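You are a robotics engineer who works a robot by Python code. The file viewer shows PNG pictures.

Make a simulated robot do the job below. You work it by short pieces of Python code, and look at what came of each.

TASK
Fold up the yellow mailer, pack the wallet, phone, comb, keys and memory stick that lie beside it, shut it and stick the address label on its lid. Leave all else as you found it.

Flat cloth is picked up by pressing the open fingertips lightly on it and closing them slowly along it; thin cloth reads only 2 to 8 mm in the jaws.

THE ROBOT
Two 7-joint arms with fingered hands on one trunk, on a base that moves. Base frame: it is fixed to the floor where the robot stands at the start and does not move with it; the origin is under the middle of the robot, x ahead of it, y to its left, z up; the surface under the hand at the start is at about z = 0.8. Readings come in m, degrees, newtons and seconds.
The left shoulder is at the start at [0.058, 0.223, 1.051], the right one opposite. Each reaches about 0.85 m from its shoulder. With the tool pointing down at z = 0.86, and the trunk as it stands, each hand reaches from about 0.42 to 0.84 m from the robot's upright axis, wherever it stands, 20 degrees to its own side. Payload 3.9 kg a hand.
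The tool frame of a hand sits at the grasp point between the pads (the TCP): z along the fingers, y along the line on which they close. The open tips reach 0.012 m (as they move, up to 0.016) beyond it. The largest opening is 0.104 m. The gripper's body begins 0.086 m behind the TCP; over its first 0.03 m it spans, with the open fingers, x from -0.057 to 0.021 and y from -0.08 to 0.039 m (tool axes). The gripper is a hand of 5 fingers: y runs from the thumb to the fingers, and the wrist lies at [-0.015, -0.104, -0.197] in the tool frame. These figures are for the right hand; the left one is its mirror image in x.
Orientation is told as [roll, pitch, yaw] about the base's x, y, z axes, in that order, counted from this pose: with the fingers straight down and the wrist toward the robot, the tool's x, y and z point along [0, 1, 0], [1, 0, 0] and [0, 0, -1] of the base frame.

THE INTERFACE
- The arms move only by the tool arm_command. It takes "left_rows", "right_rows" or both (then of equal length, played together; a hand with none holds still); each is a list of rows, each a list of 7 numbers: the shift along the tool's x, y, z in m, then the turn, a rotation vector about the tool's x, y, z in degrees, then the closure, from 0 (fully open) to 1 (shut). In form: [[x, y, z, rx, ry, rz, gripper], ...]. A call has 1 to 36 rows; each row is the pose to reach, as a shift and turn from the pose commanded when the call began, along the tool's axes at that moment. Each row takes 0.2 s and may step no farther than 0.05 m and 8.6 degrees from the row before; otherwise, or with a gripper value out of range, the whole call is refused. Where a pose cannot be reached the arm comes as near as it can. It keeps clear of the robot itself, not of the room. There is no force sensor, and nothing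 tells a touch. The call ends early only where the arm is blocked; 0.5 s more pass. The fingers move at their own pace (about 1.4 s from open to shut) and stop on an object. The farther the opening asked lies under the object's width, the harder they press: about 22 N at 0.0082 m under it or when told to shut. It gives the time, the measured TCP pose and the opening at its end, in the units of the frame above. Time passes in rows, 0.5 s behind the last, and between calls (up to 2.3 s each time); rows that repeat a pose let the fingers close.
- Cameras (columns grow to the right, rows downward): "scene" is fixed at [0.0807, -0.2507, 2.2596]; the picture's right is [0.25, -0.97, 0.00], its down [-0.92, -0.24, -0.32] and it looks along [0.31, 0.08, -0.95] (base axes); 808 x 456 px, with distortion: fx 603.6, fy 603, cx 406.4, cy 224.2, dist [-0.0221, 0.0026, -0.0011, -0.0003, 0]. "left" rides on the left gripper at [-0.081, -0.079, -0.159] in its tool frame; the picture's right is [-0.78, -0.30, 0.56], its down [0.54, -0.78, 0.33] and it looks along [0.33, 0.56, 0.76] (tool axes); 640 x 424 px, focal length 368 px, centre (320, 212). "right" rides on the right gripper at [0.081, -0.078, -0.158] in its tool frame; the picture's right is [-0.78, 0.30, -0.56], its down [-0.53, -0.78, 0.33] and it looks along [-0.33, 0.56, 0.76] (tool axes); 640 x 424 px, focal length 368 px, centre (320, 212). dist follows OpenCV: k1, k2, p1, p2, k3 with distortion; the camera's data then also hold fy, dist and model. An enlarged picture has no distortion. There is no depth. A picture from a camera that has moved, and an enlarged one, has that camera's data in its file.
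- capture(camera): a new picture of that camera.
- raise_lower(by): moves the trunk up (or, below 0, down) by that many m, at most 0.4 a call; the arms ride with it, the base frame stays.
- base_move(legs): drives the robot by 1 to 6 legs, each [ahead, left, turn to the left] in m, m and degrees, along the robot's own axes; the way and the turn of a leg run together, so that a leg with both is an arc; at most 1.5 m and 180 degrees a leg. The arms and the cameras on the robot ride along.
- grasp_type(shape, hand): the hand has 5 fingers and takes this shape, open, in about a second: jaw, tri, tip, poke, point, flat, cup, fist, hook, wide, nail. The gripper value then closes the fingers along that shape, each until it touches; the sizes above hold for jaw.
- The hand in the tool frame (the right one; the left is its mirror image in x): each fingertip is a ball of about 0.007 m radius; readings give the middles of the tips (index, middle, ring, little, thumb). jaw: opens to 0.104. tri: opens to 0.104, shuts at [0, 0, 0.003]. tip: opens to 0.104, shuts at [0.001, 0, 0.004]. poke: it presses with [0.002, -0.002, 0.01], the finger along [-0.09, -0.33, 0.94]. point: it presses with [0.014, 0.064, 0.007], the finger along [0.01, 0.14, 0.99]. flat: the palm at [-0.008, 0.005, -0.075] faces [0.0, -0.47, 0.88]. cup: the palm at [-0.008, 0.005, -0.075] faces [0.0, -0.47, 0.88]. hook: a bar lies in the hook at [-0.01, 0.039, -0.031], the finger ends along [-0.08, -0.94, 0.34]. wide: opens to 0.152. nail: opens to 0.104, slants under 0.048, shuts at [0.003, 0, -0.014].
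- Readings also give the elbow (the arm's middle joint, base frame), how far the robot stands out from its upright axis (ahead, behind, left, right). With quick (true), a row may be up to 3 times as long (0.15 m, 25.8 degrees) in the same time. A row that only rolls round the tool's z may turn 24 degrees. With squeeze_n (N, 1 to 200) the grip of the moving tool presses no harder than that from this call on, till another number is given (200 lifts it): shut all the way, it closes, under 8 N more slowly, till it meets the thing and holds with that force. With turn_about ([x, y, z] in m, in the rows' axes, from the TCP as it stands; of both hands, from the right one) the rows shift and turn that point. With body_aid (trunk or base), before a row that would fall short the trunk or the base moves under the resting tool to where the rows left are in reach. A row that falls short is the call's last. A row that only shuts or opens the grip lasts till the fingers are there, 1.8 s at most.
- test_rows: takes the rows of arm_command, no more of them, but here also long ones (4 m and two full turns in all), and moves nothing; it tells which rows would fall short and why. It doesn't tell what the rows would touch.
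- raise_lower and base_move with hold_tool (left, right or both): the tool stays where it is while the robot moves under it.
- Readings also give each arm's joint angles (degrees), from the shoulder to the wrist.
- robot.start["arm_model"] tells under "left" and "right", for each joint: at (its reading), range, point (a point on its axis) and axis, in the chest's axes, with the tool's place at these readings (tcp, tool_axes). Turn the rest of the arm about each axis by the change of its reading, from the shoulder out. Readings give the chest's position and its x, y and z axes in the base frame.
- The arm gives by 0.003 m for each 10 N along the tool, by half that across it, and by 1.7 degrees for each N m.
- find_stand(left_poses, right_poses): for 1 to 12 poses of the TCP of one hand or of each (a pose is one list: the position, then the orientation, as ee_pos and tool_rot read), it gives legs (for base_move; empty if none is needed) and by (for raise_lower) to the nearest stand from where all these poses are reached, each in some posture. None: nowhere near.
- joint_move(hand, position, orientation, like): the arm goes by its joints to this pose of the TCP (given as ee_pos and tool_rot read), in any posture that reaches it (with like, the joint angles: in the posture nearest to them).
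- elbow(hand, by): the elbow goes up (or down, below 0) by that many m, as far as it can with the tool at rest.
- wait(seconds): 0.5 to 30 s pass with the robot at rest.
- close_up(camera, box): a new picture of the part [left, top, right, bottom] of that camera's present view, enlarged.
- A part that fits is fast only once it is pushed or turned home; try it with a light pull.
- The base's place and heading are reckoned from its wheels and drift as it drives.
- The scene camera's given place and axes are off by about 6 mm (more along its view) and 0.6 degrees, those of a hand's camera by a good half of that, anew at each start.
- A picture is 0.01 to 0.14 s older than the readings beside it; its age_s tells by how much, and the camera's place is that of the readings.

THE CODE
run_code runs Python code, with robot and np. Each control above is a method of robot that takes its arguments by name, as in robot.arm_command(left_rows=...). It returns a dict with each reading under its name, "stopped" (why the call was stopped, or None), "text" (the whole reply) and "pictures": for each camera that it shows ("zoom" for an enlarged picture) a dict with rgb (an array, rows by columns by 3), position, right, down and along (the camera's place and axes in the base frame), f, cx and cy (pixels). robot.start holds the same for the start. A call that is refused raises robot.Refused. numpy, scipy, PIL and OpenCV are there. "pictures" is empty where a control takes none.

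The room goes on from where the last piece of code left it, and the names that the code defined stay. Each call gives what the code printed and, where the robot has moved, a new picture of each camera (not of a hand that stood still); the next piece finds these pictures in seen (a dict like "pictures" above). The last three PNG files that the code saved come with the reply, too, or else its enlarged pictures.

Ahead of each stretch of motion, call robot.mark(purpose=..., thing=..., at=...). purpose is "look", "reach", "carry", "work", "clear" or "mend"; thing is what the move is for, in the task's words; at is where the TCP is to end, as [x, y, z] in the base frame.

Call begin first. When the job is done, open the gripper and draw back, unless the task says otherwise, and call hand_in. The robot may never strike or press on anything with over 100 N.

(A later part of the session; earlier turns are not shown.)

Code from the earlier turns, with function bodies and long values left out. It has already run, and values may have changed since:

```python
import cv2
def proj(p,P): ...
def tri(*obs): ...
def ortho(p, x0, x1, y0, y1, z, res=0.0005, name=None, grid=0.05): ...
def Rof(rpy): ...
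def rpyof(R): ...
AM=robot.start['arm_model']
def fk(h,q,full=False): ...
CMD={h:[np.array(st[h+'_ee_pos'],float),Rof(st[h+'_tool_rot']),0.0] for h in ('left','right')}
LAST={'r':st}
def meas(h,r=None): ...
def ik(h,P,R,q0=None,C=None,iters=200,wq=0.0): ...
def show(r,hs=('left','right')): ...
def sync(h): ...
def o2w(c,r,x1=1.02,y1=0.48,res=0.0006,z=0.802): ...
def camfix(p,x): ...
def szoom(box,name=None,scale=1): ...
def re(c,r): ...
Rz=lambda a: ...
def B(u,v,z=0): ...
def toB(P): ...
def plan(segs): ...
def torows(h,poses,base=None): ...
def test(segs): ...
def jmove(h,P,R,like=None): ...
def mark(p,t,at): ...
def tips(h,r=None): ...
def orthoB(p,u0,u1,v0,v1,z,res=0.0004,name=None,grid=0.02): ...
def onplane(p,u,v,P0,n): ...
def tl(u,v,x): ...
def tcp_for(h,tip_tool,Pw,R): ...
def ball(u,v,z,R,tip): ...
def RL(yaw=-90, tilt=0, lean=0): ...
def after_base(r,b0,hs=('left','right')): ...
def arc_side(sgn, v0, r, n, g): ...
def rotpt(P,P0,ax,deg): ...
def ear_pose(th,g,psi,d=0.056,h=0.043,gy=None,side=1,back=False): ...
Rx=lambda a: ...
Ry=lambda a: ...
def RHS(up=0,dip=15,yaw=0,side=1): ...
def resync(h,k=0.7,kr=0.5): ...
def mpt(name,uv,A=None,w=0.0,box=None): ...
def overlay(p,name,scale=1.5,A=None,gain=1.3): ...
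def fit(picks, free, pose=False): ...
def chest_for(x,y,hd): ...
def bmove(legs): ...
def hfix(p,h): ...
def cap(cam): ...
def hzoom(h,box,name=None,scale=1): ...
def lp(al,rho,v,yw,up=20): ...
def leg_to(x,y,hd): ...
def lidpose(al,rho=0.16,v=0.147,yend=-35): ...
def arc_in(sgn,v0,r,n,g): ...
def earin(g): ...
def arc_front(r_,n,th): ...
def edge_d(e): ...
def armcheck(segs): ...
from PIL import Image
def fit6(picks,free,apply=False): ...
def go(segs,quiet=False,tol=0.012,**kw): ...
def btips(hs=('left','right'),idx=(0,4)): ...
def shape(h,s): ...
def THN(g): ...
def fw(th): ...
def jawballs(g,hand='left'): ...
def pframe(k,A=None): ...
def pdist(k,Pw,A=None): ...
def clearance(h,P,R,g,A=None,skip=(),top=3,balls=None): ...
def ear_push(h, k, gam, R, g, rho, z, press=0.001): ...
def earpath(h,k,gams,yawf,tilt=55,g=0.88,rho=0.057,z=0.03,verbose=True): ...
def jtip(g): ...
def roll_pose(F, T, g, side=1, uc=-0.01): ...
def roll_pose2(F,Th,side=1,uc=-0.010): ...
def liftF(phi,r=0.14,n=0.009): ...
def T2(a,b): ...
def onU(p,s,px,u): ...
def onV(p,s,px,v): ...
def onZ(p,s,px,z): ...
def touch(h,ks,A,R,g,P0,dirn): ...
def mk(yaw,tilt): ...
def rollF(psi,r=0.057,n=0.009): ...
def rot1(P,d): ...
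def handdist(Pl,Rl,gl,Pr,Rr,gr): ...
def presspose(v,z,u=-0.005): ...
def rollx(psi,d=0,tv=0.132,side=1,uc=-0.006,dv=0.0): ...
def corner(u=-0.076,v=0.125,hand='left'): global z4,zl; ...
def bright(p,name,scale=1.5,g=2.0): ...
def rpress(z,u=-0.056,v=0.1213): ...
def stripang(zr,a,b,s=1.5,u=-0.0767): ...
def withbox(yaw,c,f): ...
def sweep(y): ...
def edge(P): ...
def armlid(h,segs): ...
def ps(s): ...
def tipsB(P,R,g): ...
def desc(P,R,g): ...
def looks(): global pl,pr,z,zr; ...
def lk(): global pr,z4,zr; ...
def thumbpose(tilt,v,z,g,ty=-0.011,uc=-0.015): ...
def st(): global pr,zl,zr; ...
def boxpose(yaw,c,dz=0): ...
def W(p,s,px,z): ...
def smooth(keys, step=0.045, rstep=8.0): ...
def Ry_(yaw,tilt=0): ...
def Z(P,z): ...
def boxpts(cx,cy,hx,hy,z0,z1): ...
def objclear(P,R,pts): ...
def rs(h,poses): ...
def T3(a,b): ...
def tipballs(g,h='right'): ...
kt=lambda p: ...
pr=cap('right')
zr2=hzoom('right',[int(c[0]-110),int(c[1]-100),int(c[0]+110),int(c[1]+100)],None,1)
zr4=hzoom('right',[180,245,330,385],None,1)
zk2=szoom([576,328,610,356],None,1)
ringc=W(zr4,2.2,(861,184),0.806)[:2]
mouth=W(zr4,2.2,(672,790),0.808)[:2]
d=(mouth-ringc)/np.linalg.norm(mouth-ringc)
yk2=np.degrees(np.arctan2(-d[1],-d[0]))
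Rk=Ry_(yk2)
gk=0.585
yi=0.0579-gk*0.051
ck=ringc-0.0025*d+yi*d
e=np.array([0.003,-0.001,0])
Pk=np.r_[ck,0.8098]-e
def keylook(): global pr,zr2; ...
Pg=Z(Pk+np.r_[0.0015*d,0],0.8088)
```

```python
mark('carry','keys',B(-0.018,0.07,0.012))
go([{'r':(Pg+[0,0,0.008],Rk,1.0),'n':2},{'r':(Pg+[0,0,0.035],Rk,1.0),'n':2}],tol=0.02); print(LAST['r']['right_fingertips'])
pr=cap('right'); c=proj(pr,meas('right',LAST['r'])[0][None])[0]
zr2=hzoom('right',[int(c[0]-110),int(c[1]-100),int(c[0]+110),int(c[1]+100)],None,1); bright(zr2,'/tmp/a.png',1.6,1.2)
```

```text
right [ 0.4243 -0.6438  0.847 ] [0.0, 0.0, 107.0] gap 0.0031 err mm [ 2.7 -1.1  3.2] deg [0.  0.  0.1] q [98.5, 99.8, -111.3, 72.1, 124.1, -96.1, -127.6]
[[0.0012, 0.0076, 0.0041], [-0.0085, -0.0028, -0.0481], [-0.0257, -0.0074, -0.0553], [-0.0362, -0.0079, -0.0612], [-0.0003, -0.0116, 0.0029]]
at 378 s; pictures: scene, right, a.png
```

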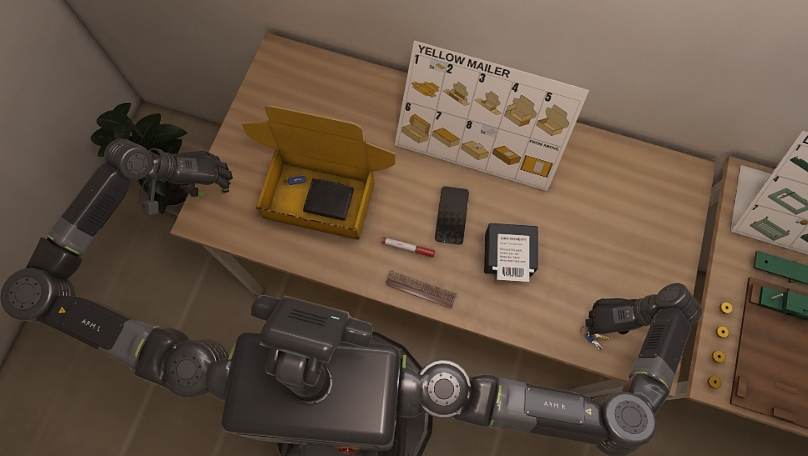

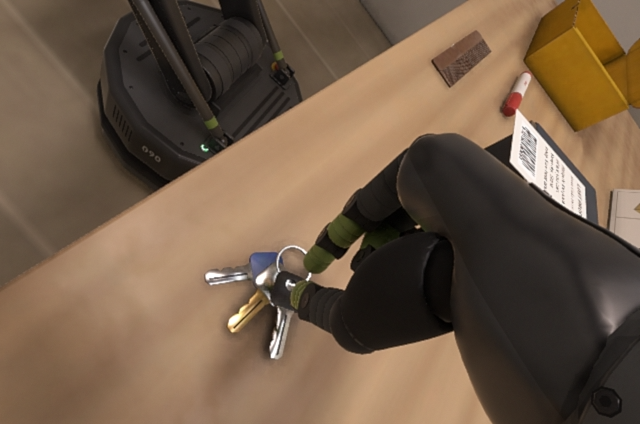

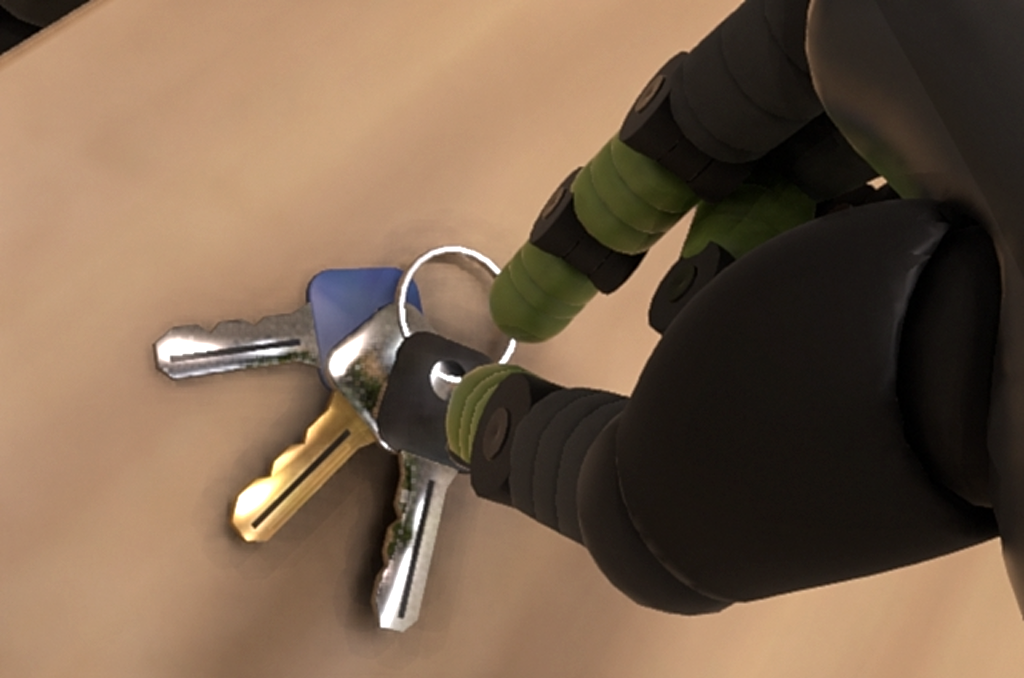

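```python
zk3=zr2
KP={n:W(zk3,1.6,px,zz) for n,px,zz in [('ring',(457,308),0.806),('goldtip',(247,535),0.807),('blktip',(396,628),0.81),('bluetip',(155,355),0.8045),('bluegr0',(300,343),0.8045),('bluegr1',(172,360),0.8045),('blueroot',(312,338),0.8045),('silver',(372,378),0.807),('blk',(440,402),0.81),('blue',(362,318),0.805)]}
for n in KP: print(n,KP[n])
def unit(v): return v/np.linalg.norm(v)
com=np.mean([KP['blue']+0.008*unit(KP['bluetip']-KP['blue']),KP['silver']+0.008*unit(KP['goldtip']-KP['silver']),KP['blk']+0.008*unit(KP['blktip']-KP['blk'])],0)
bd=unit((KP['bluegr1']-KP['bluegr0'])[:2]); print('com',com.round(4),'blade dir',np.degrees(np.arctan2(bd[1],bd[0])),'tip from com',(KP['bluetip']-com)[:2],np.degrees(np.arctan2(*(KP['bluetip']-com)[1::-1])))
prk=cap('right'); bright(prk,'/tmp/a.png',2,1.2)
# reach of the level pinch
for yaw in (-20,0,20,40):
  for tilt in (75,88):
    q=None; P1=np.array([0.318,-0.64,0.8035])
    for a in np.linspace(0,1,15):
        P=CMD['right'][0]*(1-a)+a*P1+np.array([-0.06,0,0.08])*np.sin(np.pi*a); R=Ry_(65*(1-a)+a*yaw,a*tilt); q,e,p=ik('right',P,R,q)
    print(yaw,tilt,q.round(),round(e,4),p[3].round(2),p[5].round(2))
```

```text
ring [ 0.4242 -0.6228  0.806 ]
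goldtip [ 0.421  -0.6799  0.807 ]
blktip [ 0.4495 -0.6747  0.81  ]
bluetip [ 0.3906 -0.6692  0.8045]
bluegr0 [ 0.4069 -0.6497  0.8045]
bluegr1 [ 0.3932 -0.6678  0.8045]
blueroot [ 0.4078 -0.6475  0.8045]
silver [ 0.4201 -0.6457  0.807 ]
blk [ 0.4318 -0.6409  0.81  ]
blue [ 0.412  -0.6381  0.805 ]
com [ 0.4211 -0.6488  0.8073] blade dir -127.12230032813332 tip from com [-0.0305 -0.0204] -146.20844900449075
-20 75 [ 168.  145. -126.    4.  162. -113. -138.] 0.1315 [ 0.15 -0.51  0.89] [ 0.12 -0.69  0.65]
-20 88 [ 168.  145. -109.    7.  162. -113. -139.] 0.1185 [ 0.15 -0.51  0.89] [ 0.15 -0.73  0.68]
0 75 [ 161.  145. -122.   15.  162. -113. -128.] 0.08 [ 0.12 -0.52  0.9 ] [ 0.11 -0.73  0.69]
0 88 [ 165.  145. -119.   15.  162. -113. -126.] 0.0837 [ 0.15 -0.51  0.89] [ 0.13 -0.71  0.66]
20 75 [ 153.  145. -127.   32.  162. -112. -119.] 0.0324 [ 0.09 -0.52  0.91] [ 0.13 -0.77  0.74]
20 88 [ 163.  145. -123.   19.  162. -113. -119.] 0.0639 [ 0.13 -0.51  0.89] [ 0.14 -0.74  0.69]
40 75 [ 147.  143. -131.   41.  162. -113. -115.] 0.0506 [ 0.08 -0.54  0.94] [ 0.15 -0.78  0.77]
40 88 [ 151.  143. -132.   43.  162. -113. -112.] 0.0606 [ 0.09 -0.52  0.91] [ 0.19 -0.77  0.77]
at 378 s; pictures: a.png
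```

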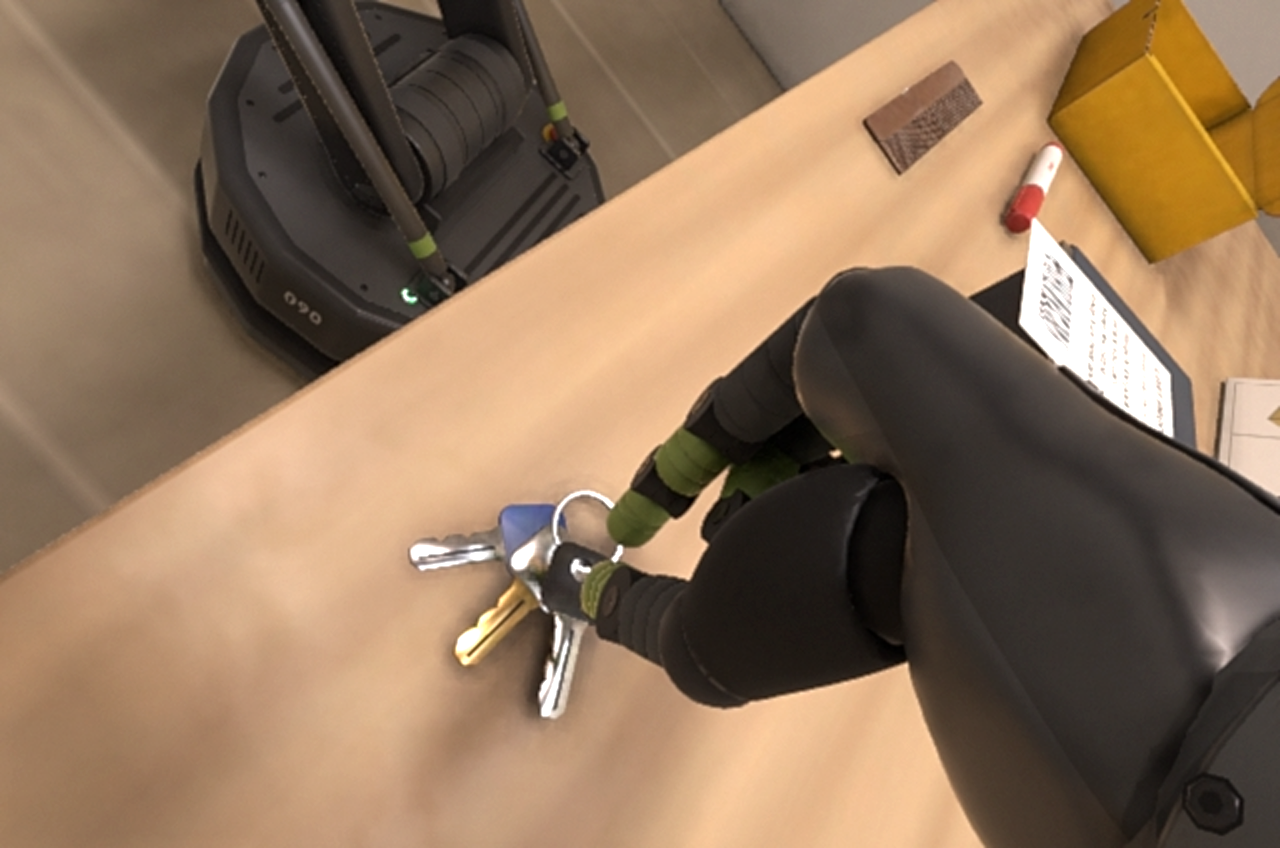

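```python
rng=np.random.default_rng(0); rg=np.array(AM['right']['range'])
def sols(h,P,R,n=25,C=None):
    rg=np.array(AM[h]['range']); out=[]
    for i in range(n):
        q,e,p=ik(h,np.array(P,float),R,rng.uniform(rg[:,0],rg[:,1])*0.8+0.1*(rg[:,0]+rg[:,1]),C=C,iters=80)
        if e<5e-4: out.append((q,p,float(np.min(np.minimum(q-rg[:,0],rg[:,1]-q)))))
    return out
qn=np.array(LAST['r']['right_joint angles'])
for y in (-0.64,-0.52):
  for yaw,tilt in [(-30,88),(0,88),(30,88),(180,-88),(150,-88)]:
    x=0.395-0.0575*(0.442-y)-0.014
    ss=sols('right',(x,y,0.8035),Ry_(yaw,tilt)); ss=[s for s in ss if s[2]>6]; ss.sort(key=lambda s:np.abs(s[0]-qn).max())
    print(y,yaw,tilt,len(ss))
    for s in ss[:2]: print('     ',s[0].round(),s[1][3].round(2),round(s[2]))
```

```text
-0.64 -30 88 9
      [-35.   0.  49.  82.  16.  69.  19.] [-0.01 -0.35  0.88] 23
      [-51.  27.  13.  82.  59.  89.  -8.] [-0.02 -0.49  0.96] 15
-0.64 0 88 6
      [-24.  10.  70.  61. -19.  92.  59.] [ 0.05 -0.4   0.85] 23
      [-14.   8.  85.  61. -35.  96.  68.] [ 0.09 -0.38  0.83] 19
-0.64 30 88 0
-0.64 180 -88 10
      [  82.  140. -141.  109.   39.   21. -155.] [-0.02 -0.56  1.17] 6
      [  -5.  103. -103.  109.  -83.  -73.   -3.] [ 0.24 -0.62  1.2 ] 35
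-0.64 150 -88 10
      [-42. 105. -64. 126. -46. -83.  -4.] [ 0.28 -0.61  1.18] 18
      [-27. 103. -76. 126. -47. -80.  -7.] [ 0.26 -0.61  1.19] 18
-0.52 -30 88 3
      [-41. -10.  34.  95.  18.  71.   3.] [-0.05 -0.3   0.9 ] 13
      [-44.  -6.  29.  95.  24.  73.  -2.] [-0.05 -0.32  0.91] 17
-0.52 0 88 6
      [-34.  -5.  53.  84. -11.  83.  45.] [-0.01 -0.32  0.87] 18
      [-33.  -5.  54.  84. -12.  83.  46.] [-0.01 -0.32  0.87] 18
-0.52 30 88 7
      [-44.  31.  20.  67.  12. 102.  38.] [ 0.01 -0.51  0.94] 13
      [-32.  14.  48.  67. -14. 103.  60.] [ 0.02 -0.43  0.88] 12
-0.52 180 -88 3
      [-45. -15.  64. 129.  78. -59. 123.] [-0.07 -0.28  0.92] 8
      [  30.  103. -129.  129.  105.   68.  150.] [ 0.2  -0.63  1.19] 15
-0.52 150 -88 0
at 378 s; pictures: none, as the robot has not moved
```

```python
def track(h,poses,q=None,C=None):
    rg=np.array(AM[h]['range']); em=0; mm=999
    for P,R,g in poses:
        q,e,p=ik(h,P,R,q,C=C); em=max(em,e); mm=min(mm,np.min(np.minimum(q-rg[:,0],rg[:,1]-q)))
    return q,em,mm,p
for y in (-0.64,-0.55):
  for yaw in (-30,-10,10,30):
    for tilt in (40,50,60):
        x=0.395-0.0575*(0.442-y)-0.005
        ps_=smooth([tuple(CMD['right']),(np.array([0.36,y,0.85]),Ry_(55,5),0),(np.array([x-0.02,y,0.84]),Ry_(yaw+10,tilt-10),0),(np.array([x,y,0.805]),Ry_(yaw,tilt),0)])
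        q,em,mm,p=track('right',ps_); print(y,yaw,tilt,q.round(),round(em,4),round(mm),p[3].round(2))
for yaw,tilt in [(0,45),(0,55),(-20,55),(20,55)]:
    print(yaw,tilt,end=' '); test([{'r':(np.array([0.36,-0.64,0.85]),Ry_(55,5),0)},{'r':(np.array([0.328,-0.64,0.805]),Ry_(yaw,tilt),0)}])
```

```text
-0.64 -30 40 [  91.  145. -145.  120.  102.   41.  -30.] 0.0636 2 [-0.05 -0.54  1.14]
-0.64 -30 50 [  92.  145. -145.  117.   94.   45.  -23.] 0.0947 2 [-0.05 -0.54  1.13]
-0.64 -30 60 [ 110.  145. -127.  110.  162.   -1. -146.] 0.2675 2 [-0.03 -0.54  1.06]
-0.64 -10 40 [ 103.  145. -128.  103.  162.  -19.  -98.] 0.0972 2 [-0.04 -0.54  1.09]
-0.64 -10 50 [ 114.  145. -128.   91.  162.  -35. -101.] 0.1225 2 [-0.03 -0.54  1.05]
-0.64 -10 60 [ 152.  145. -125.   30.  162.  -96. -123.] 0.1267 2 [ 0.09 -0.52  0.91]
-0.64 10 40 [ 113.  145. -128.   84.  162.  -54. -108.] 0.0454 2 [-0.03 -0.54  1.04]
-0.64 10 50 [ 126.  145. -129.   69.  162.  -71. -112.] 0.0615 2 [ 0.   -0.54  0.99]
-0.64 10 60 [ 140.  145. -128.   51.  162.  -90. -117.] 0.0678 2 [ 0.04 -0.53  0.94]
-0.64 30 40 [ 120.  145. -126.   76.  155.  -74. -111.] 0.0 2 [-0.01 -0.54  1.02]
-0.64 30 50 [ 126.  145. -130.   68.  162.  -82. -116.] 0.0 2 [-0.   -0.54  0.99]
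-0.64 30 60 [ 136.  145. -130.   57.  162.  -94. -117.] 0.0059 2 [ 0.03 -0.53  0.96]
-0.55 -30 40 [  87.  145. -145.  135.  116.   42.  -48.] 0.0491 2 [-0.05 -0.54  1.15]
-0.55 -30 50 [  87.  145. -145.  133.  105.   45.  -39.] 0.085 2 [-0.05 -0.54  1.15]
-0.55 -30 60 [  88.  145. -145.  130.   96.   48.  -32.] 0.1705 2 [-0.05 -0.54  1.15]
-0.55 -10 40 [  87.  145. -145.  124.   73.   35.  -13.] 0.126 2 [-0.05 -0.54  1.15]
-0.55 -10 50 [ 104.  145. -133.  118.  162.   -9. -117.] 0.1728 2 [-0.04 -0.54  1.08]
-0.55 -10 60 [ 109.  145. -135.  110.  162.  -20. -119.] 0.1721 2 [-0.03 -0.54  1.05]
-0.55 10 40 [ 102.  145. -134.  107.  162.  -34. -115.] 0.0718 2 [-0.04 -0.54  1.08]
-0.55 10 50 [ 114.  145. -133.   96.  162.  -49. -110.] 0.098 2 [-0.03 -0.54  1.04]
-0.55 10 60 [ 128.  145. -135.   77.  162.  -72. -116.] 0.1185 2 [ 0.01 -0.53  0.98]
-0.55 30 40 [ 110.  145. -133.   96.  162.  -59. -117.] 0.0213 2 [-0.03 -0.54  1.06]
-0.55 30 50 [ 120.  145. -135.   85.  162.  -71. -118.] 0.0393 2 [-0.01 -0.54  1.01]
-0.55 30 60 [ 131.  145. -137.   72.  162.  -86. -119.] 0.0541 2 [ 0.01 -0.53  0.97]
0 45 16 rows: right hand would fall short: row 14, 15, 16 (row 14: joint 2, 5 at its end (1 is at the shoulder); short by 0.006 m and 8.0 degrees; another posture of the arm reaches the last pose; with body_aid the robot looks for a place from which the rows are in reach)
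right fingertips at the last pose, as now bent (base frame): [[0.338, -0.64, 0.81], [0.294, -0.649, 0.839], [0.286, -0.666, 0.841], [0.28, -0.677, 0.846], [0.324, -0.641, 0.798]]
0 55 16 rows: right hand would fall short: row 13, 14, 15, 16 (row 13: joint 2, 5 at its end (1 is at the shoulder); short by 0.003 m and 4.0 degrees; another posture of the arm reaches the last pose; with body_aid the robot looks for a place from which the rows are in reach)
right fingertips at the last pose, as now bent (base frame): [[0.338, -0.64, 0.812], [0.289, -0.649, 0.833], [0.281, -0.666, 0.833], [0.274, -0.677, 0.837], [0.326, -0.641, 0.797]]
-20 55 18 rows: right hand would fall short: row 13, 14, 15, 16, 17, 18 (row 13: joint 2, 5 at its end (1 is at the shoulder); short by 0.003 m and 4.0 degrees; another posture of the arm reaches the last pose; with body_aid the robot looks for a place from which the rows are in reach)
right fingertips at the last pose, as now bent (base frame): [[0.337, -0.642, 0.812], [0.288, -0.634, 0.833], [0.275, -0.647, 0.833], [0.265, -0.656, 0.837], [0.326, -0.639, 0.797]]
20 55 15 rows: right hand would fall short: row 15 (row 15: joint 2, 5 at its end (1 is at the shoulder); short by 0.009 m and 10.0 degrees; another posture of the arm reaches the last pose; with body_aid the robot looks for a place from which the rows are in reach)
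right fingertips at the last pose, as now bent (base frame): [[0.337, -0.637, 0.812], [0.294, -0.662, 0.833], [0.292, -0.681, 0.833], [0.29, -0.693, 0.837], [0.326, -0.642, 0.797]]
at 378 s; pictures: scene
```

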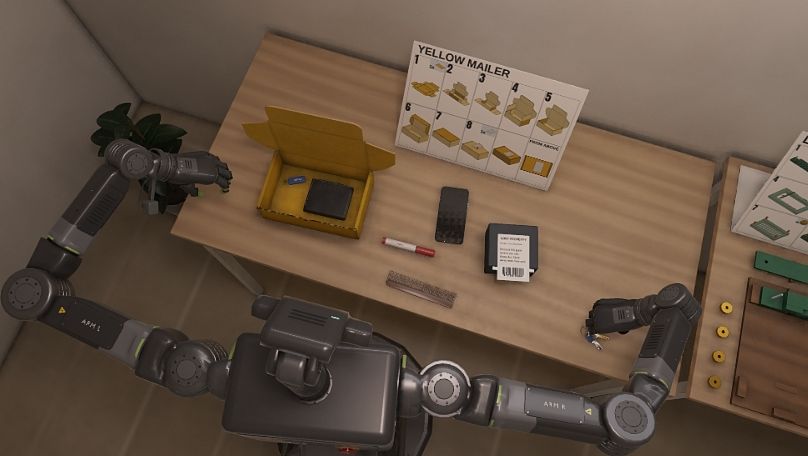

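```python
E=np.array([W(prk,2,px,0.801) for px in [(2,576),(150,484),(330,370),(605,203)]]); print(E, edge(E).round(4))
ze=hzoom('right',[40,200,140,280],None,1); bright(ze,'/tmp/a.png',1.5,1.2)
ringc=KP['ring'][:2]; d=unit(((KP['goldtip']+KP['blktip'])/2)[:2]-ringc); yk2=np.degrees(np.arctan2(-d[1],-d[0])); print(yk2)
for yaw,tilt in [(38,48),(45,50),(35,45)]:
    ps_=smooth([tuple(CMD['right']),(np.array([0.365,-0.645,0.85]),Ry_(78,5),0),(np.array([0.31,-0.665,0.84]),Ry_(yaw+10,tilt-10),0),(np.array([0.322,-0.655,0.803]),Ry_(yaw,tilt),0)])
    q,em,mm,p=track('right',ps_); print(yaw,tilt,q.round(),round(em,4),round(mm),p[3].round(2)); test(rs('right',ps_))
```

```text
[[ 0.3334 -0.7326  0.801 ]
 [ 0.3351 -0.7002  0.801 ]
 [ 0.3373 -0.6466  0.801 ]
 [ 0.3454 -0.511   0.801 ]] [0.0059 0.0058 0.0049 0.0052]
101.46148152858491
38 48 [ 127.  137. -133.   57.  161.  -93. -118.] 0.0 3 [ 0.04 -0.56  1.  ]
11 rows: every row is in reach
right fingertips at the last pose, as now bent (base frame): [[0.33, -0.65, 0.809], [0.299, -0.685, 0.835], [0.303, -0.703, 0.837], [0.305, -0.716, 0.841], [0.32, -0.659, 0.795]]
45 50 [ 132.  131. -139.   47.  162. -103. -121.] 0.0001 2 [ 0.07 -0.58  1.  ]
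11 rows: every row is in reach
right fingertips at the last pose, as now bent (base frame): [[0.329, -0.649, 0.809], [0.302, -0.689, 0.834], [0.308, -0.706, 0.835], [0.312, -0.718, 0.839], [0.32, -0.659, 0.795]]
35 45 [ 125.  140. -130.   63.  159.  -87. -116.] 0.0 5 [ 0.02 -0.56  1.01]
11 rows: every row is in reach
right fingertips at the last pose, as now bent (base frame): [[0.33, -0.65, 0.808], [0.299, -0.683, 0.837], [0.302, -0.701, 0.839], [0.304, -0.714, 0.844], [0.319, -0.659, 0.796]]
at 378 s; pictures: scene, a.png
```

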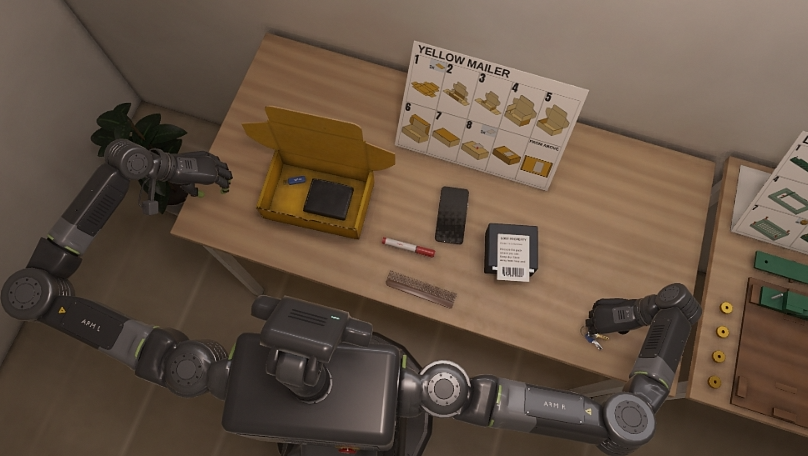

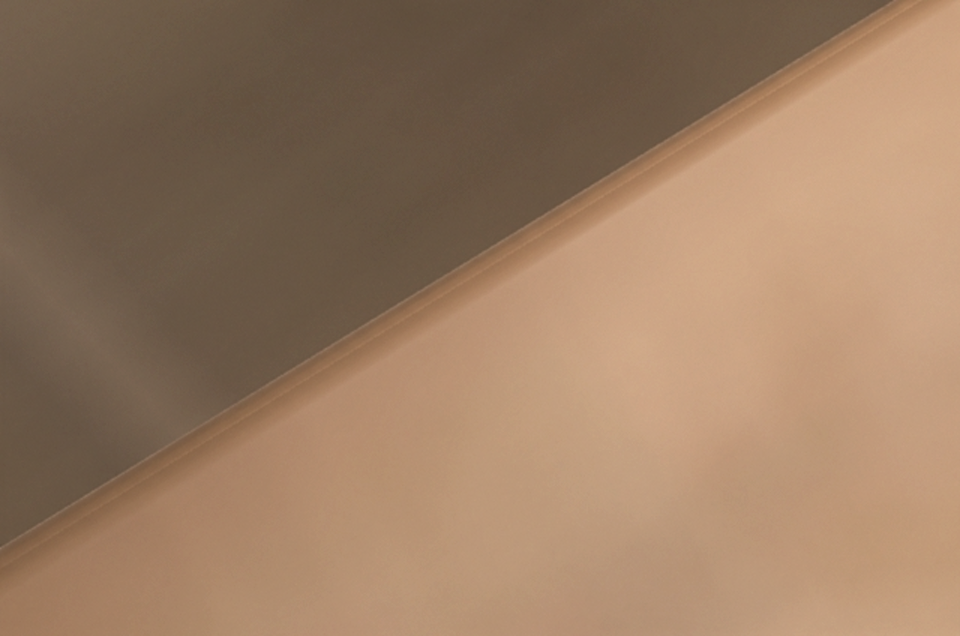

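```python
e=np.array([0.002,-0.0005,0]); Rk=Ry_(yk2)
Pk=np.r_[ringc+(yi-0.001)*d,0.8095]-e
mark('mend','keys: slide to the table edge',(0.36,-0.63,0.812))
sg=[{'r':(Z(Pk,0.828),Rk,gk),'n':4},{'r':(Pk,Rk,gk),'n':2}]
go(sg,tol=0.02,squeeze_n=200); print(tips('right')[[0,4]].round(4))
ck=Pk[:2]; keylook()
```

```text
right [ 0.4291 -0.6483  0.8126] [0.0, -0.3, 101.3] gap 0.0402 err mm [1.5 0.5 3.1] deg [ 0.3  0.1 -0.2] q [95.6, 97.0, -117.5, 67.6, 130.9, -88.7, -129.5]
[[ 0.4242 -0.62    0.809 ]
 [ 0.434  -0.6771  0.8088]]
[[ 0.4242 -0.62    0.809 ]
 [ 0.434  -0.6771  0.8088]]
at 380 s; pictures: scene, right, a.png
```

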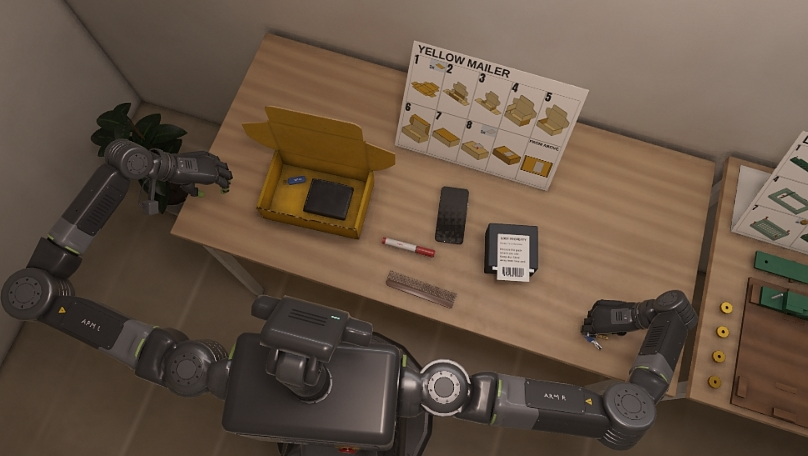

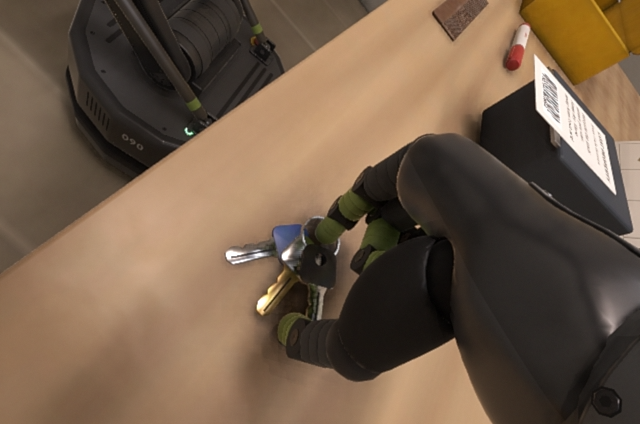

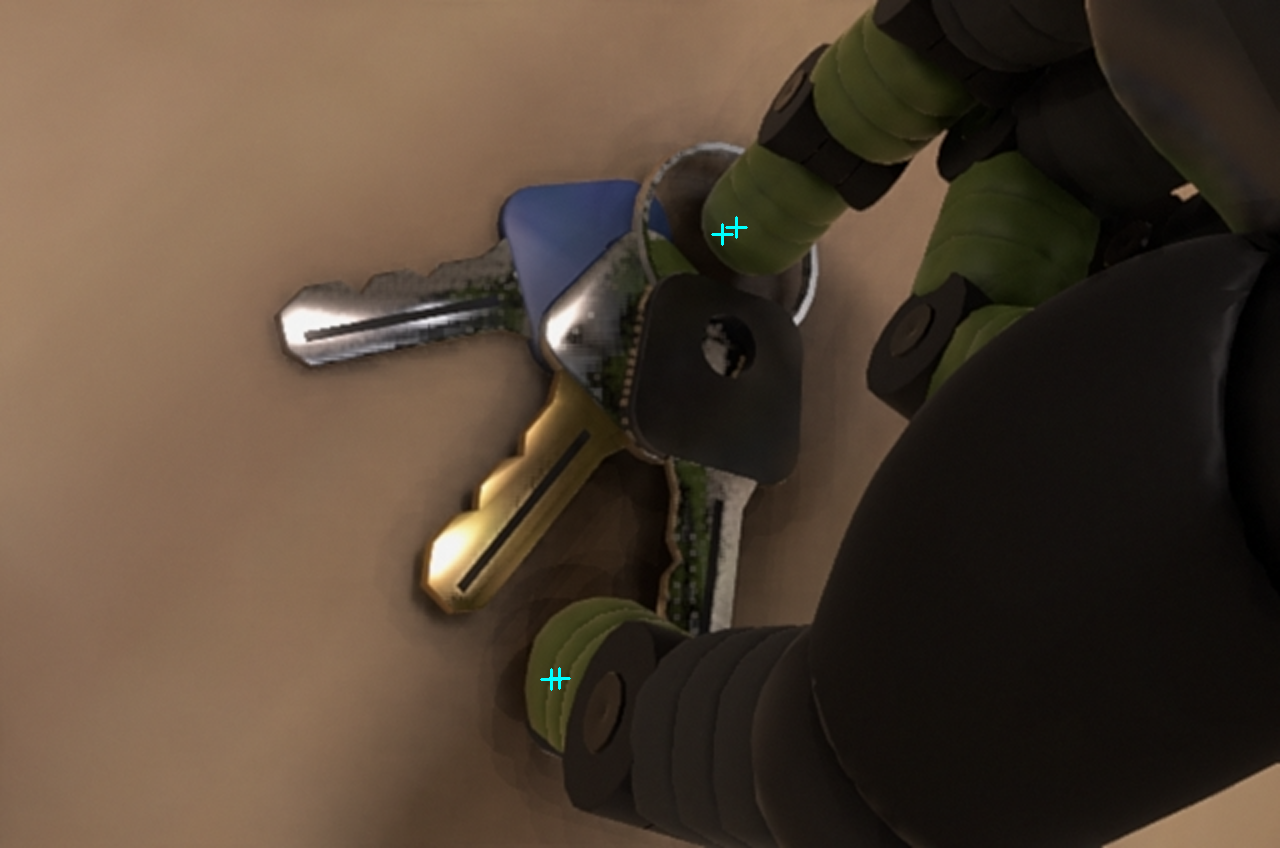

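```python
Pg=Pk+[0,0,-0.004]
go([{'r':(Pg,Rk,gk),'n':1}],tol=0.02); keylook(); print(LAST['r']['right_fingertips'])
```

```text
right [ 0.4299 -0.6463  0.8119] [-0.1, 0.1, 101.3] gap 0.0445 err mm [2.3 2.5 6.4] deg [-0.1 -0.1 -0.2] q [95.4, 97.0, -117.5, 67.8, 130.7, -88.2, -129.5]
[[ 0.4247 -0.6202  0.8097]
 [ 0.4355 -0.6758  0.8091]]
[[0.0, 0.0266, 0.0022], [-0.0087, -0.0034, -0.0474], [-0.0257, -0.0074, -0.0553], [-0.0362, -0.0079, -0.0612], [0.0003, -0.03, 0.0029]]
at 380 s; pictures: scene, right, a.png
```

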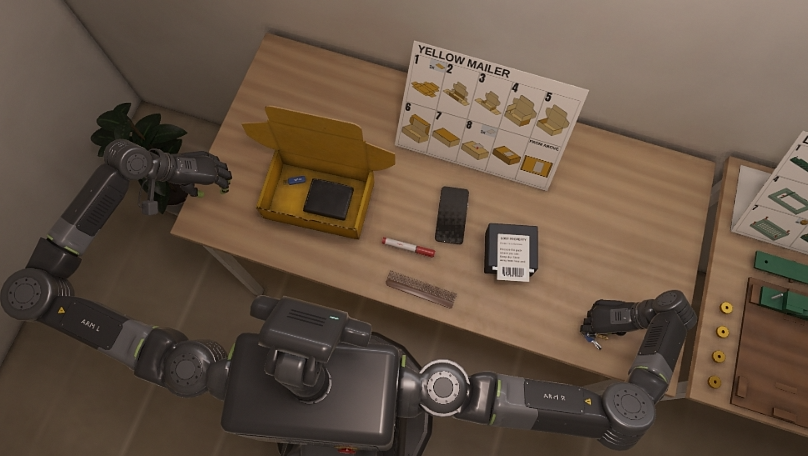

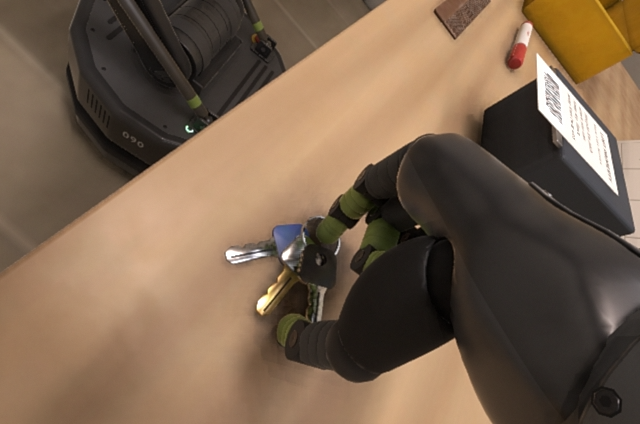

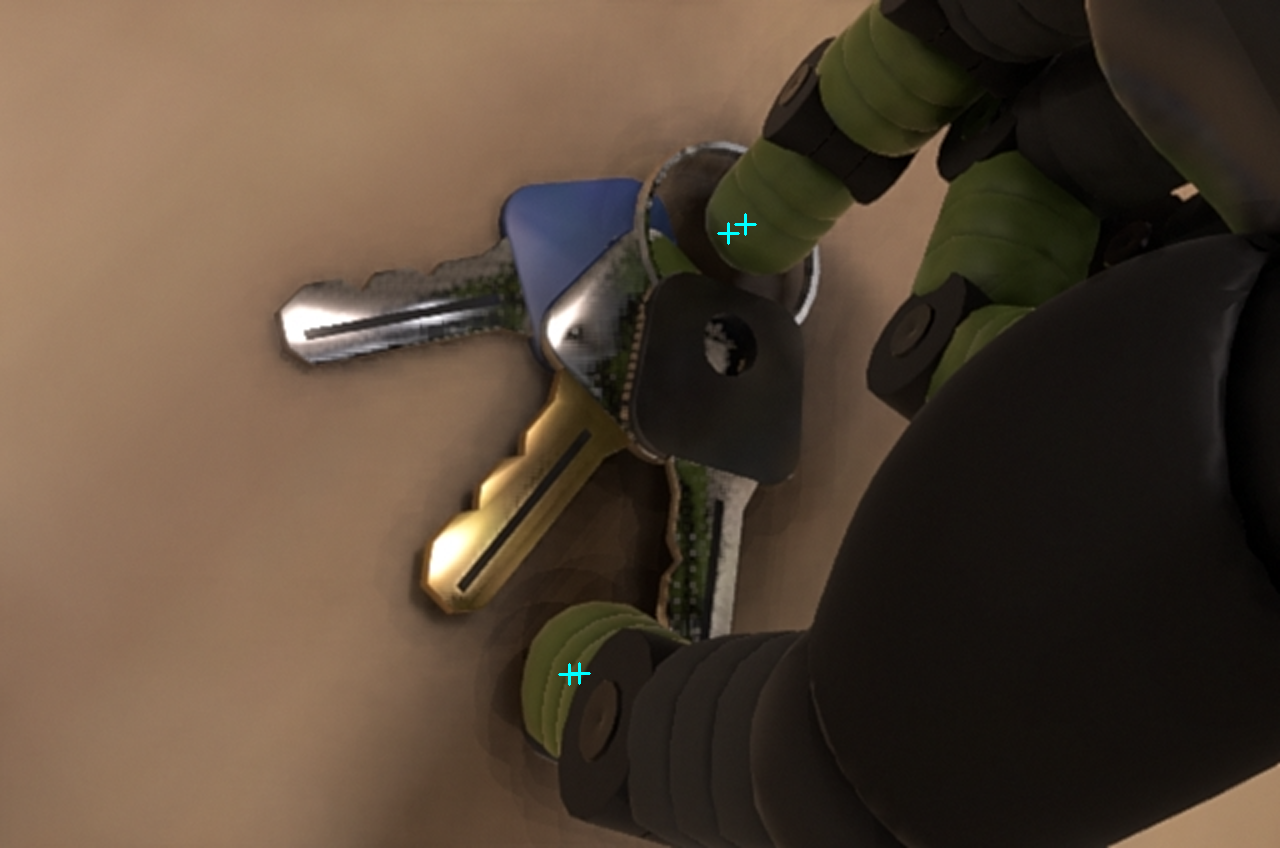

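```python
g2=0.765; yi2=0.0579-g2*0.051
Pa=np.r_[ringc+(yi2-0.001)*d,0.8098]-e
yk3=yk2-20; d3=-np.array([np.cos(np.radians(yk3)),np.sin(np.radians(yk3))]); ringT=np.array([0.3625,-0.614])
Pb_=np.r_[ringT+(yi2-0.001)*d3,0.8098]-e
go([{'r':(Pa,Rk,g2),'n':3},{'r':(Pb_,Ry_(yk3),g2),'n':7}],tol=0.02)
ck=Pb_[:2]; keylook()
```

```text
right [ 0.3622 -0.6321  0.8154] [0.1, 0.1, 81.6] gap 0.0228 err mm [ 4.4 -0.9  5.6] deg [-0.1  0.1  0.1] q [98.8, 116.9, -114.6, 86.2, 125.6, -80.5, -111.1]
[[ 0.3639 -0.6149  0.8118]
 [ 0.3606 -0.6492  0.8136]]
at 383 s; pictures: scene, right, a.png
```

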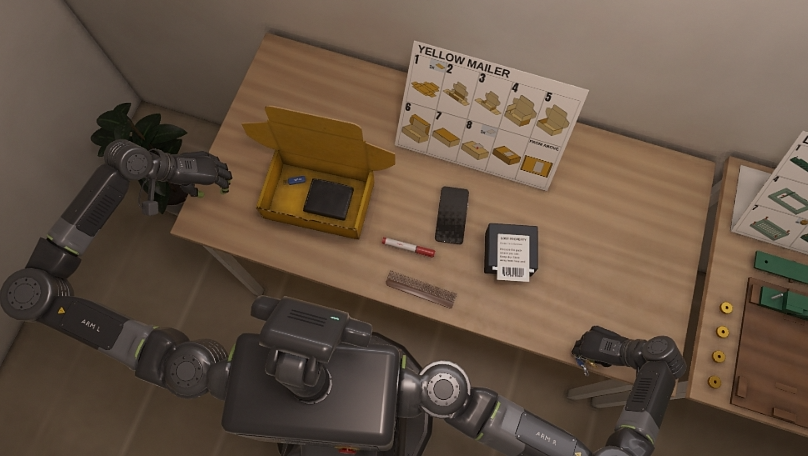

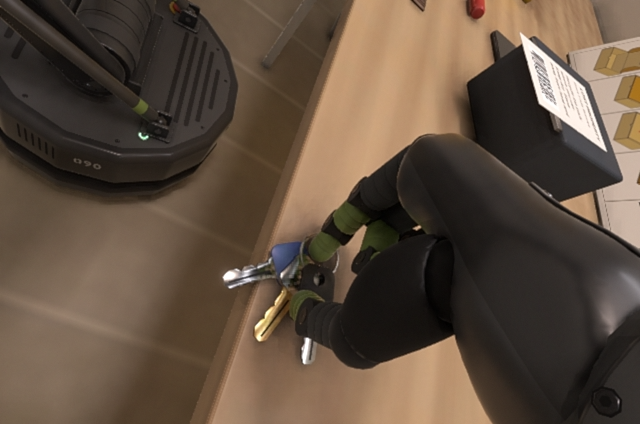

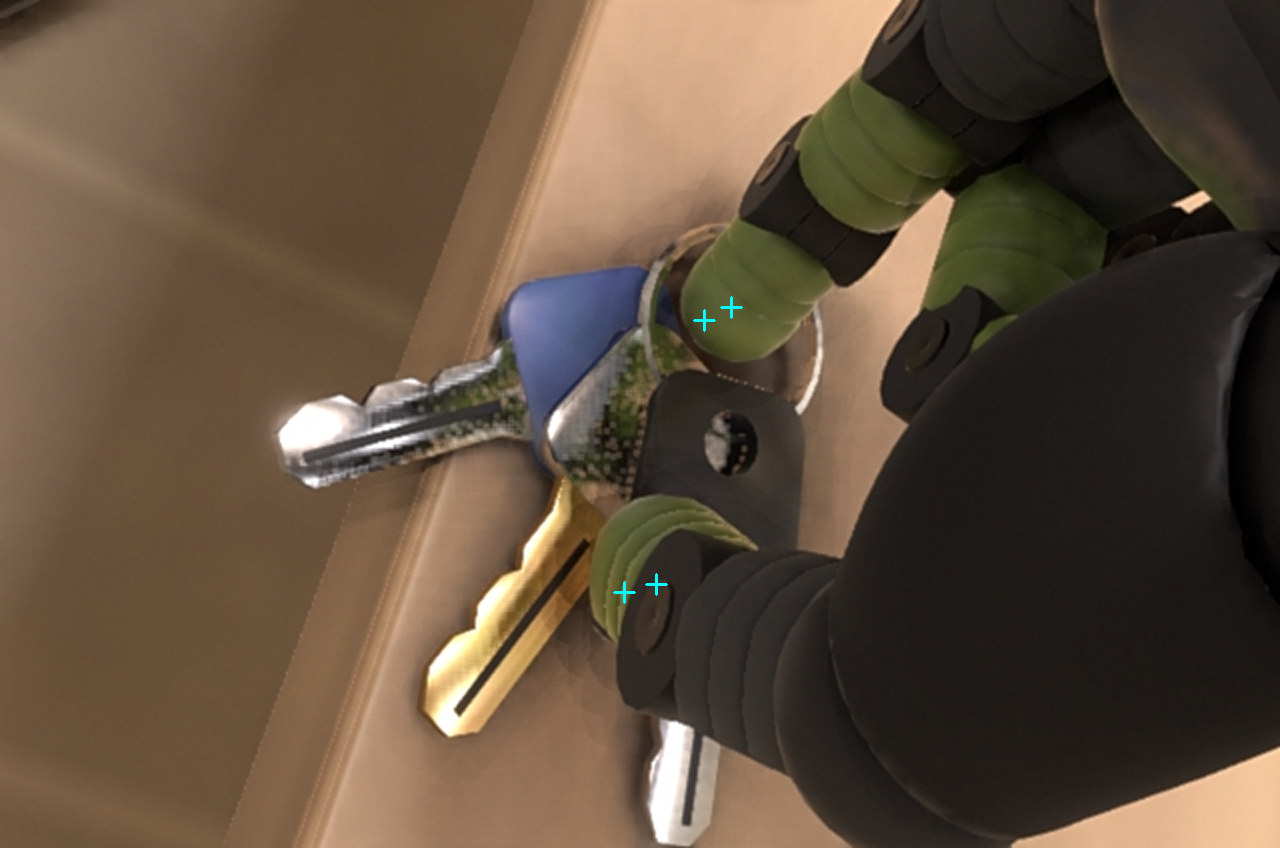

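```python
tipK=W(zr2,2,(285,458),0.8042); g0=W(zr2,2,(497,398),0.8042); bd=unit((tipK-g0)[:2]); print(tipK,g0,np.degrees(np.arctan2(bd[1],bd[0])))
E=np.array([W(zr2,2,px,0.800) for px in [(586,0),(425,478),(295,846)]]); print(E)
def edge2(P): P=np.array(P); return P[...,0]-np.interp(P[...,1],[-1,0],np.polyval(np.polyfit(E[:,1],E[:,0],1),[-1,0]))
comK=W(zr2,2,(615,470),0.807); print('overhang',edge2(tipK),'com inside',edge2(comK))
```

```text
[ 0.3212 -0.6473  0.8042] [ 0.3416 -0.633   0.8042] -144.97029761054884
[[ 0.3408 -0.5776  0.8   ]
 [ 0.3377 -0.6428  0.8   ]
 [ 0.3352 -0.6809  0.8   ]]
overhang -0.01597607774494708 com inside 0.01845690925725285
at 383 s; pictures: none, as the robot has not moved
```

```python
sh_=np.array([-0.006,0,0]); tipN=tipK+sh_
Pc=CMD['right'][0]+sh_
def bladepose(tip,bd,yaw,tilt,s=0.009):
    R=Ry_(yaw,tilt); T=np.radians(tilt)
    th=np.r_[tip[:2]-s*bd,0.8026-0.008]           # thumb ball centre at touch
    return th+R[:,1]*(0.0175/np.sin(T))/2-R[:,2]*0.0035, R
Pt,Rt=bladepose(tipN,bd,39,45); print(Pt)
hd=np.r_[-bd,0]
ks=[(Pc,CMD['right'][1],g2),(Pc+[0,0,0.022],Ry_(79,2),0.72),(Pt-0.028*hd+[0,0,0.045],Ry_(55,27),0.66),(Pt-0.032*hd+[0,0,0.008],Ry_(42,42),0.64),(Pt-0.026*hd,Rt,0.64)]
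pa=smooth(ks)
for P,R,g in pa+[(Pt,Rt,0.64),(Pt,Rt,0.9)]:
    Pb,rb,nm=tipballs(g); Wb=P+Pb@R.T
    dx=np.minimum(0,edge2(Wb)); dz=np.maximum(0,Wb[:,2]-0.802); dd=np.hypot(dx,dz)-rb
    L=np.linspace(tipN,tipN+0.03*hd,8); db=np.linalg.norm(Wb[:,None]-L[None],axis=2).min(1)-rb
    print(P.round(3),round(dd.min()*1000,1),nm[dd.argmin()],round(db.min()*1000,1),nm[db.argmin()])
sg=[{'r':ks[0],'n':2}]+rs('right',pa); test(sg+[{'r':(Pt,Rt,0.64)},{'r':(Pt+[0.005,0,0.06],Rt,0.64)}])
```

```text
[ 0.3274 -0.6382  0.8058]
[ 0.35  -0.632  0.836] 21.3 t4 27.1 t4
[ 0.34  -0.637  0.843] 26.2 t4 29.0 t4
[ 0.325 -0.644  0.848] 33.5 t4 30.0 t4
[ 0.311 -0.651  0.85 ] 42.6 t4 35.4 t4
[ 0.304 -0.654  0.851] 47.4 t4 38.4 t4
[ 0.302 -0.656  0.84 ] 42.9 t4 31.8 t4
[ 0.301 -0.656  0.822] 33.9 t0 24.9 t0
[ 0.306 -0.653  0.806] 20.1 t0 11.7 t0
[ 0.327 -0.638  0.806] 12.1 t0 10.7 t4
[ 0.327 -0.638  0.806] 4.0 t0 1.3 t4
13 rows: every row is in reach
right fingertips at the last pose, as now bent (base frame): [[0.345, -0.629, 0.878], [0.311, -0.67, 0.9], [0.315, -0.687, 0.904], [0.318, -0.699, 0.907], [0.327, -0.646, 0.855]]
at 383 s; pictures: scene
```

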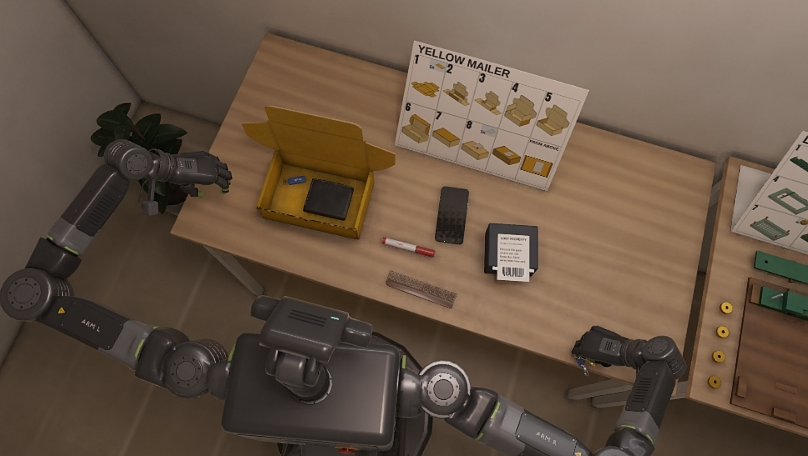

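```python
mark('reach','keys',Pt)
go(sg,tol=0.02); print(tips('right')[[0,4]].round(4))
pr=cap('right'); c=proj(pr,Z(tipN+0.015*hd,0.804)[None])[0]
zr5=hzoom('right',[int(c[0]-90),int(c[1]-75),int(c[0]+90),int(c[1]+75)],None,1); bright(zr5,'/tmp/a.png',2,1.2)
c=proj(cap('scene'),Z(tipN+0.015*hd,0.804)[None])[0]
zk4=szoom([int(c[0]-22),int(c[1]-18),int(c[0]+22),int(c[1]+18)],None,1); bright(zk4,'/tmp/b.png',1.6,1.3)
```

```text
right [ 0.309  -0.6559  0.808 ] [0.2, -45.0, 38.9] gap 0.0371 err mm [ 2.8 -2.8  2.2] deg [0.1 0.1 0. ] q [128.6, 141.1, -124.2, 60.6, 150.6, -94.0, -111.9]
[[ 0.3259 -0.6437  0.8236]
 [ 0.2968 -0.666   0.7871]]
at 385 s; pictures: scene, right, a.png, b.png
```

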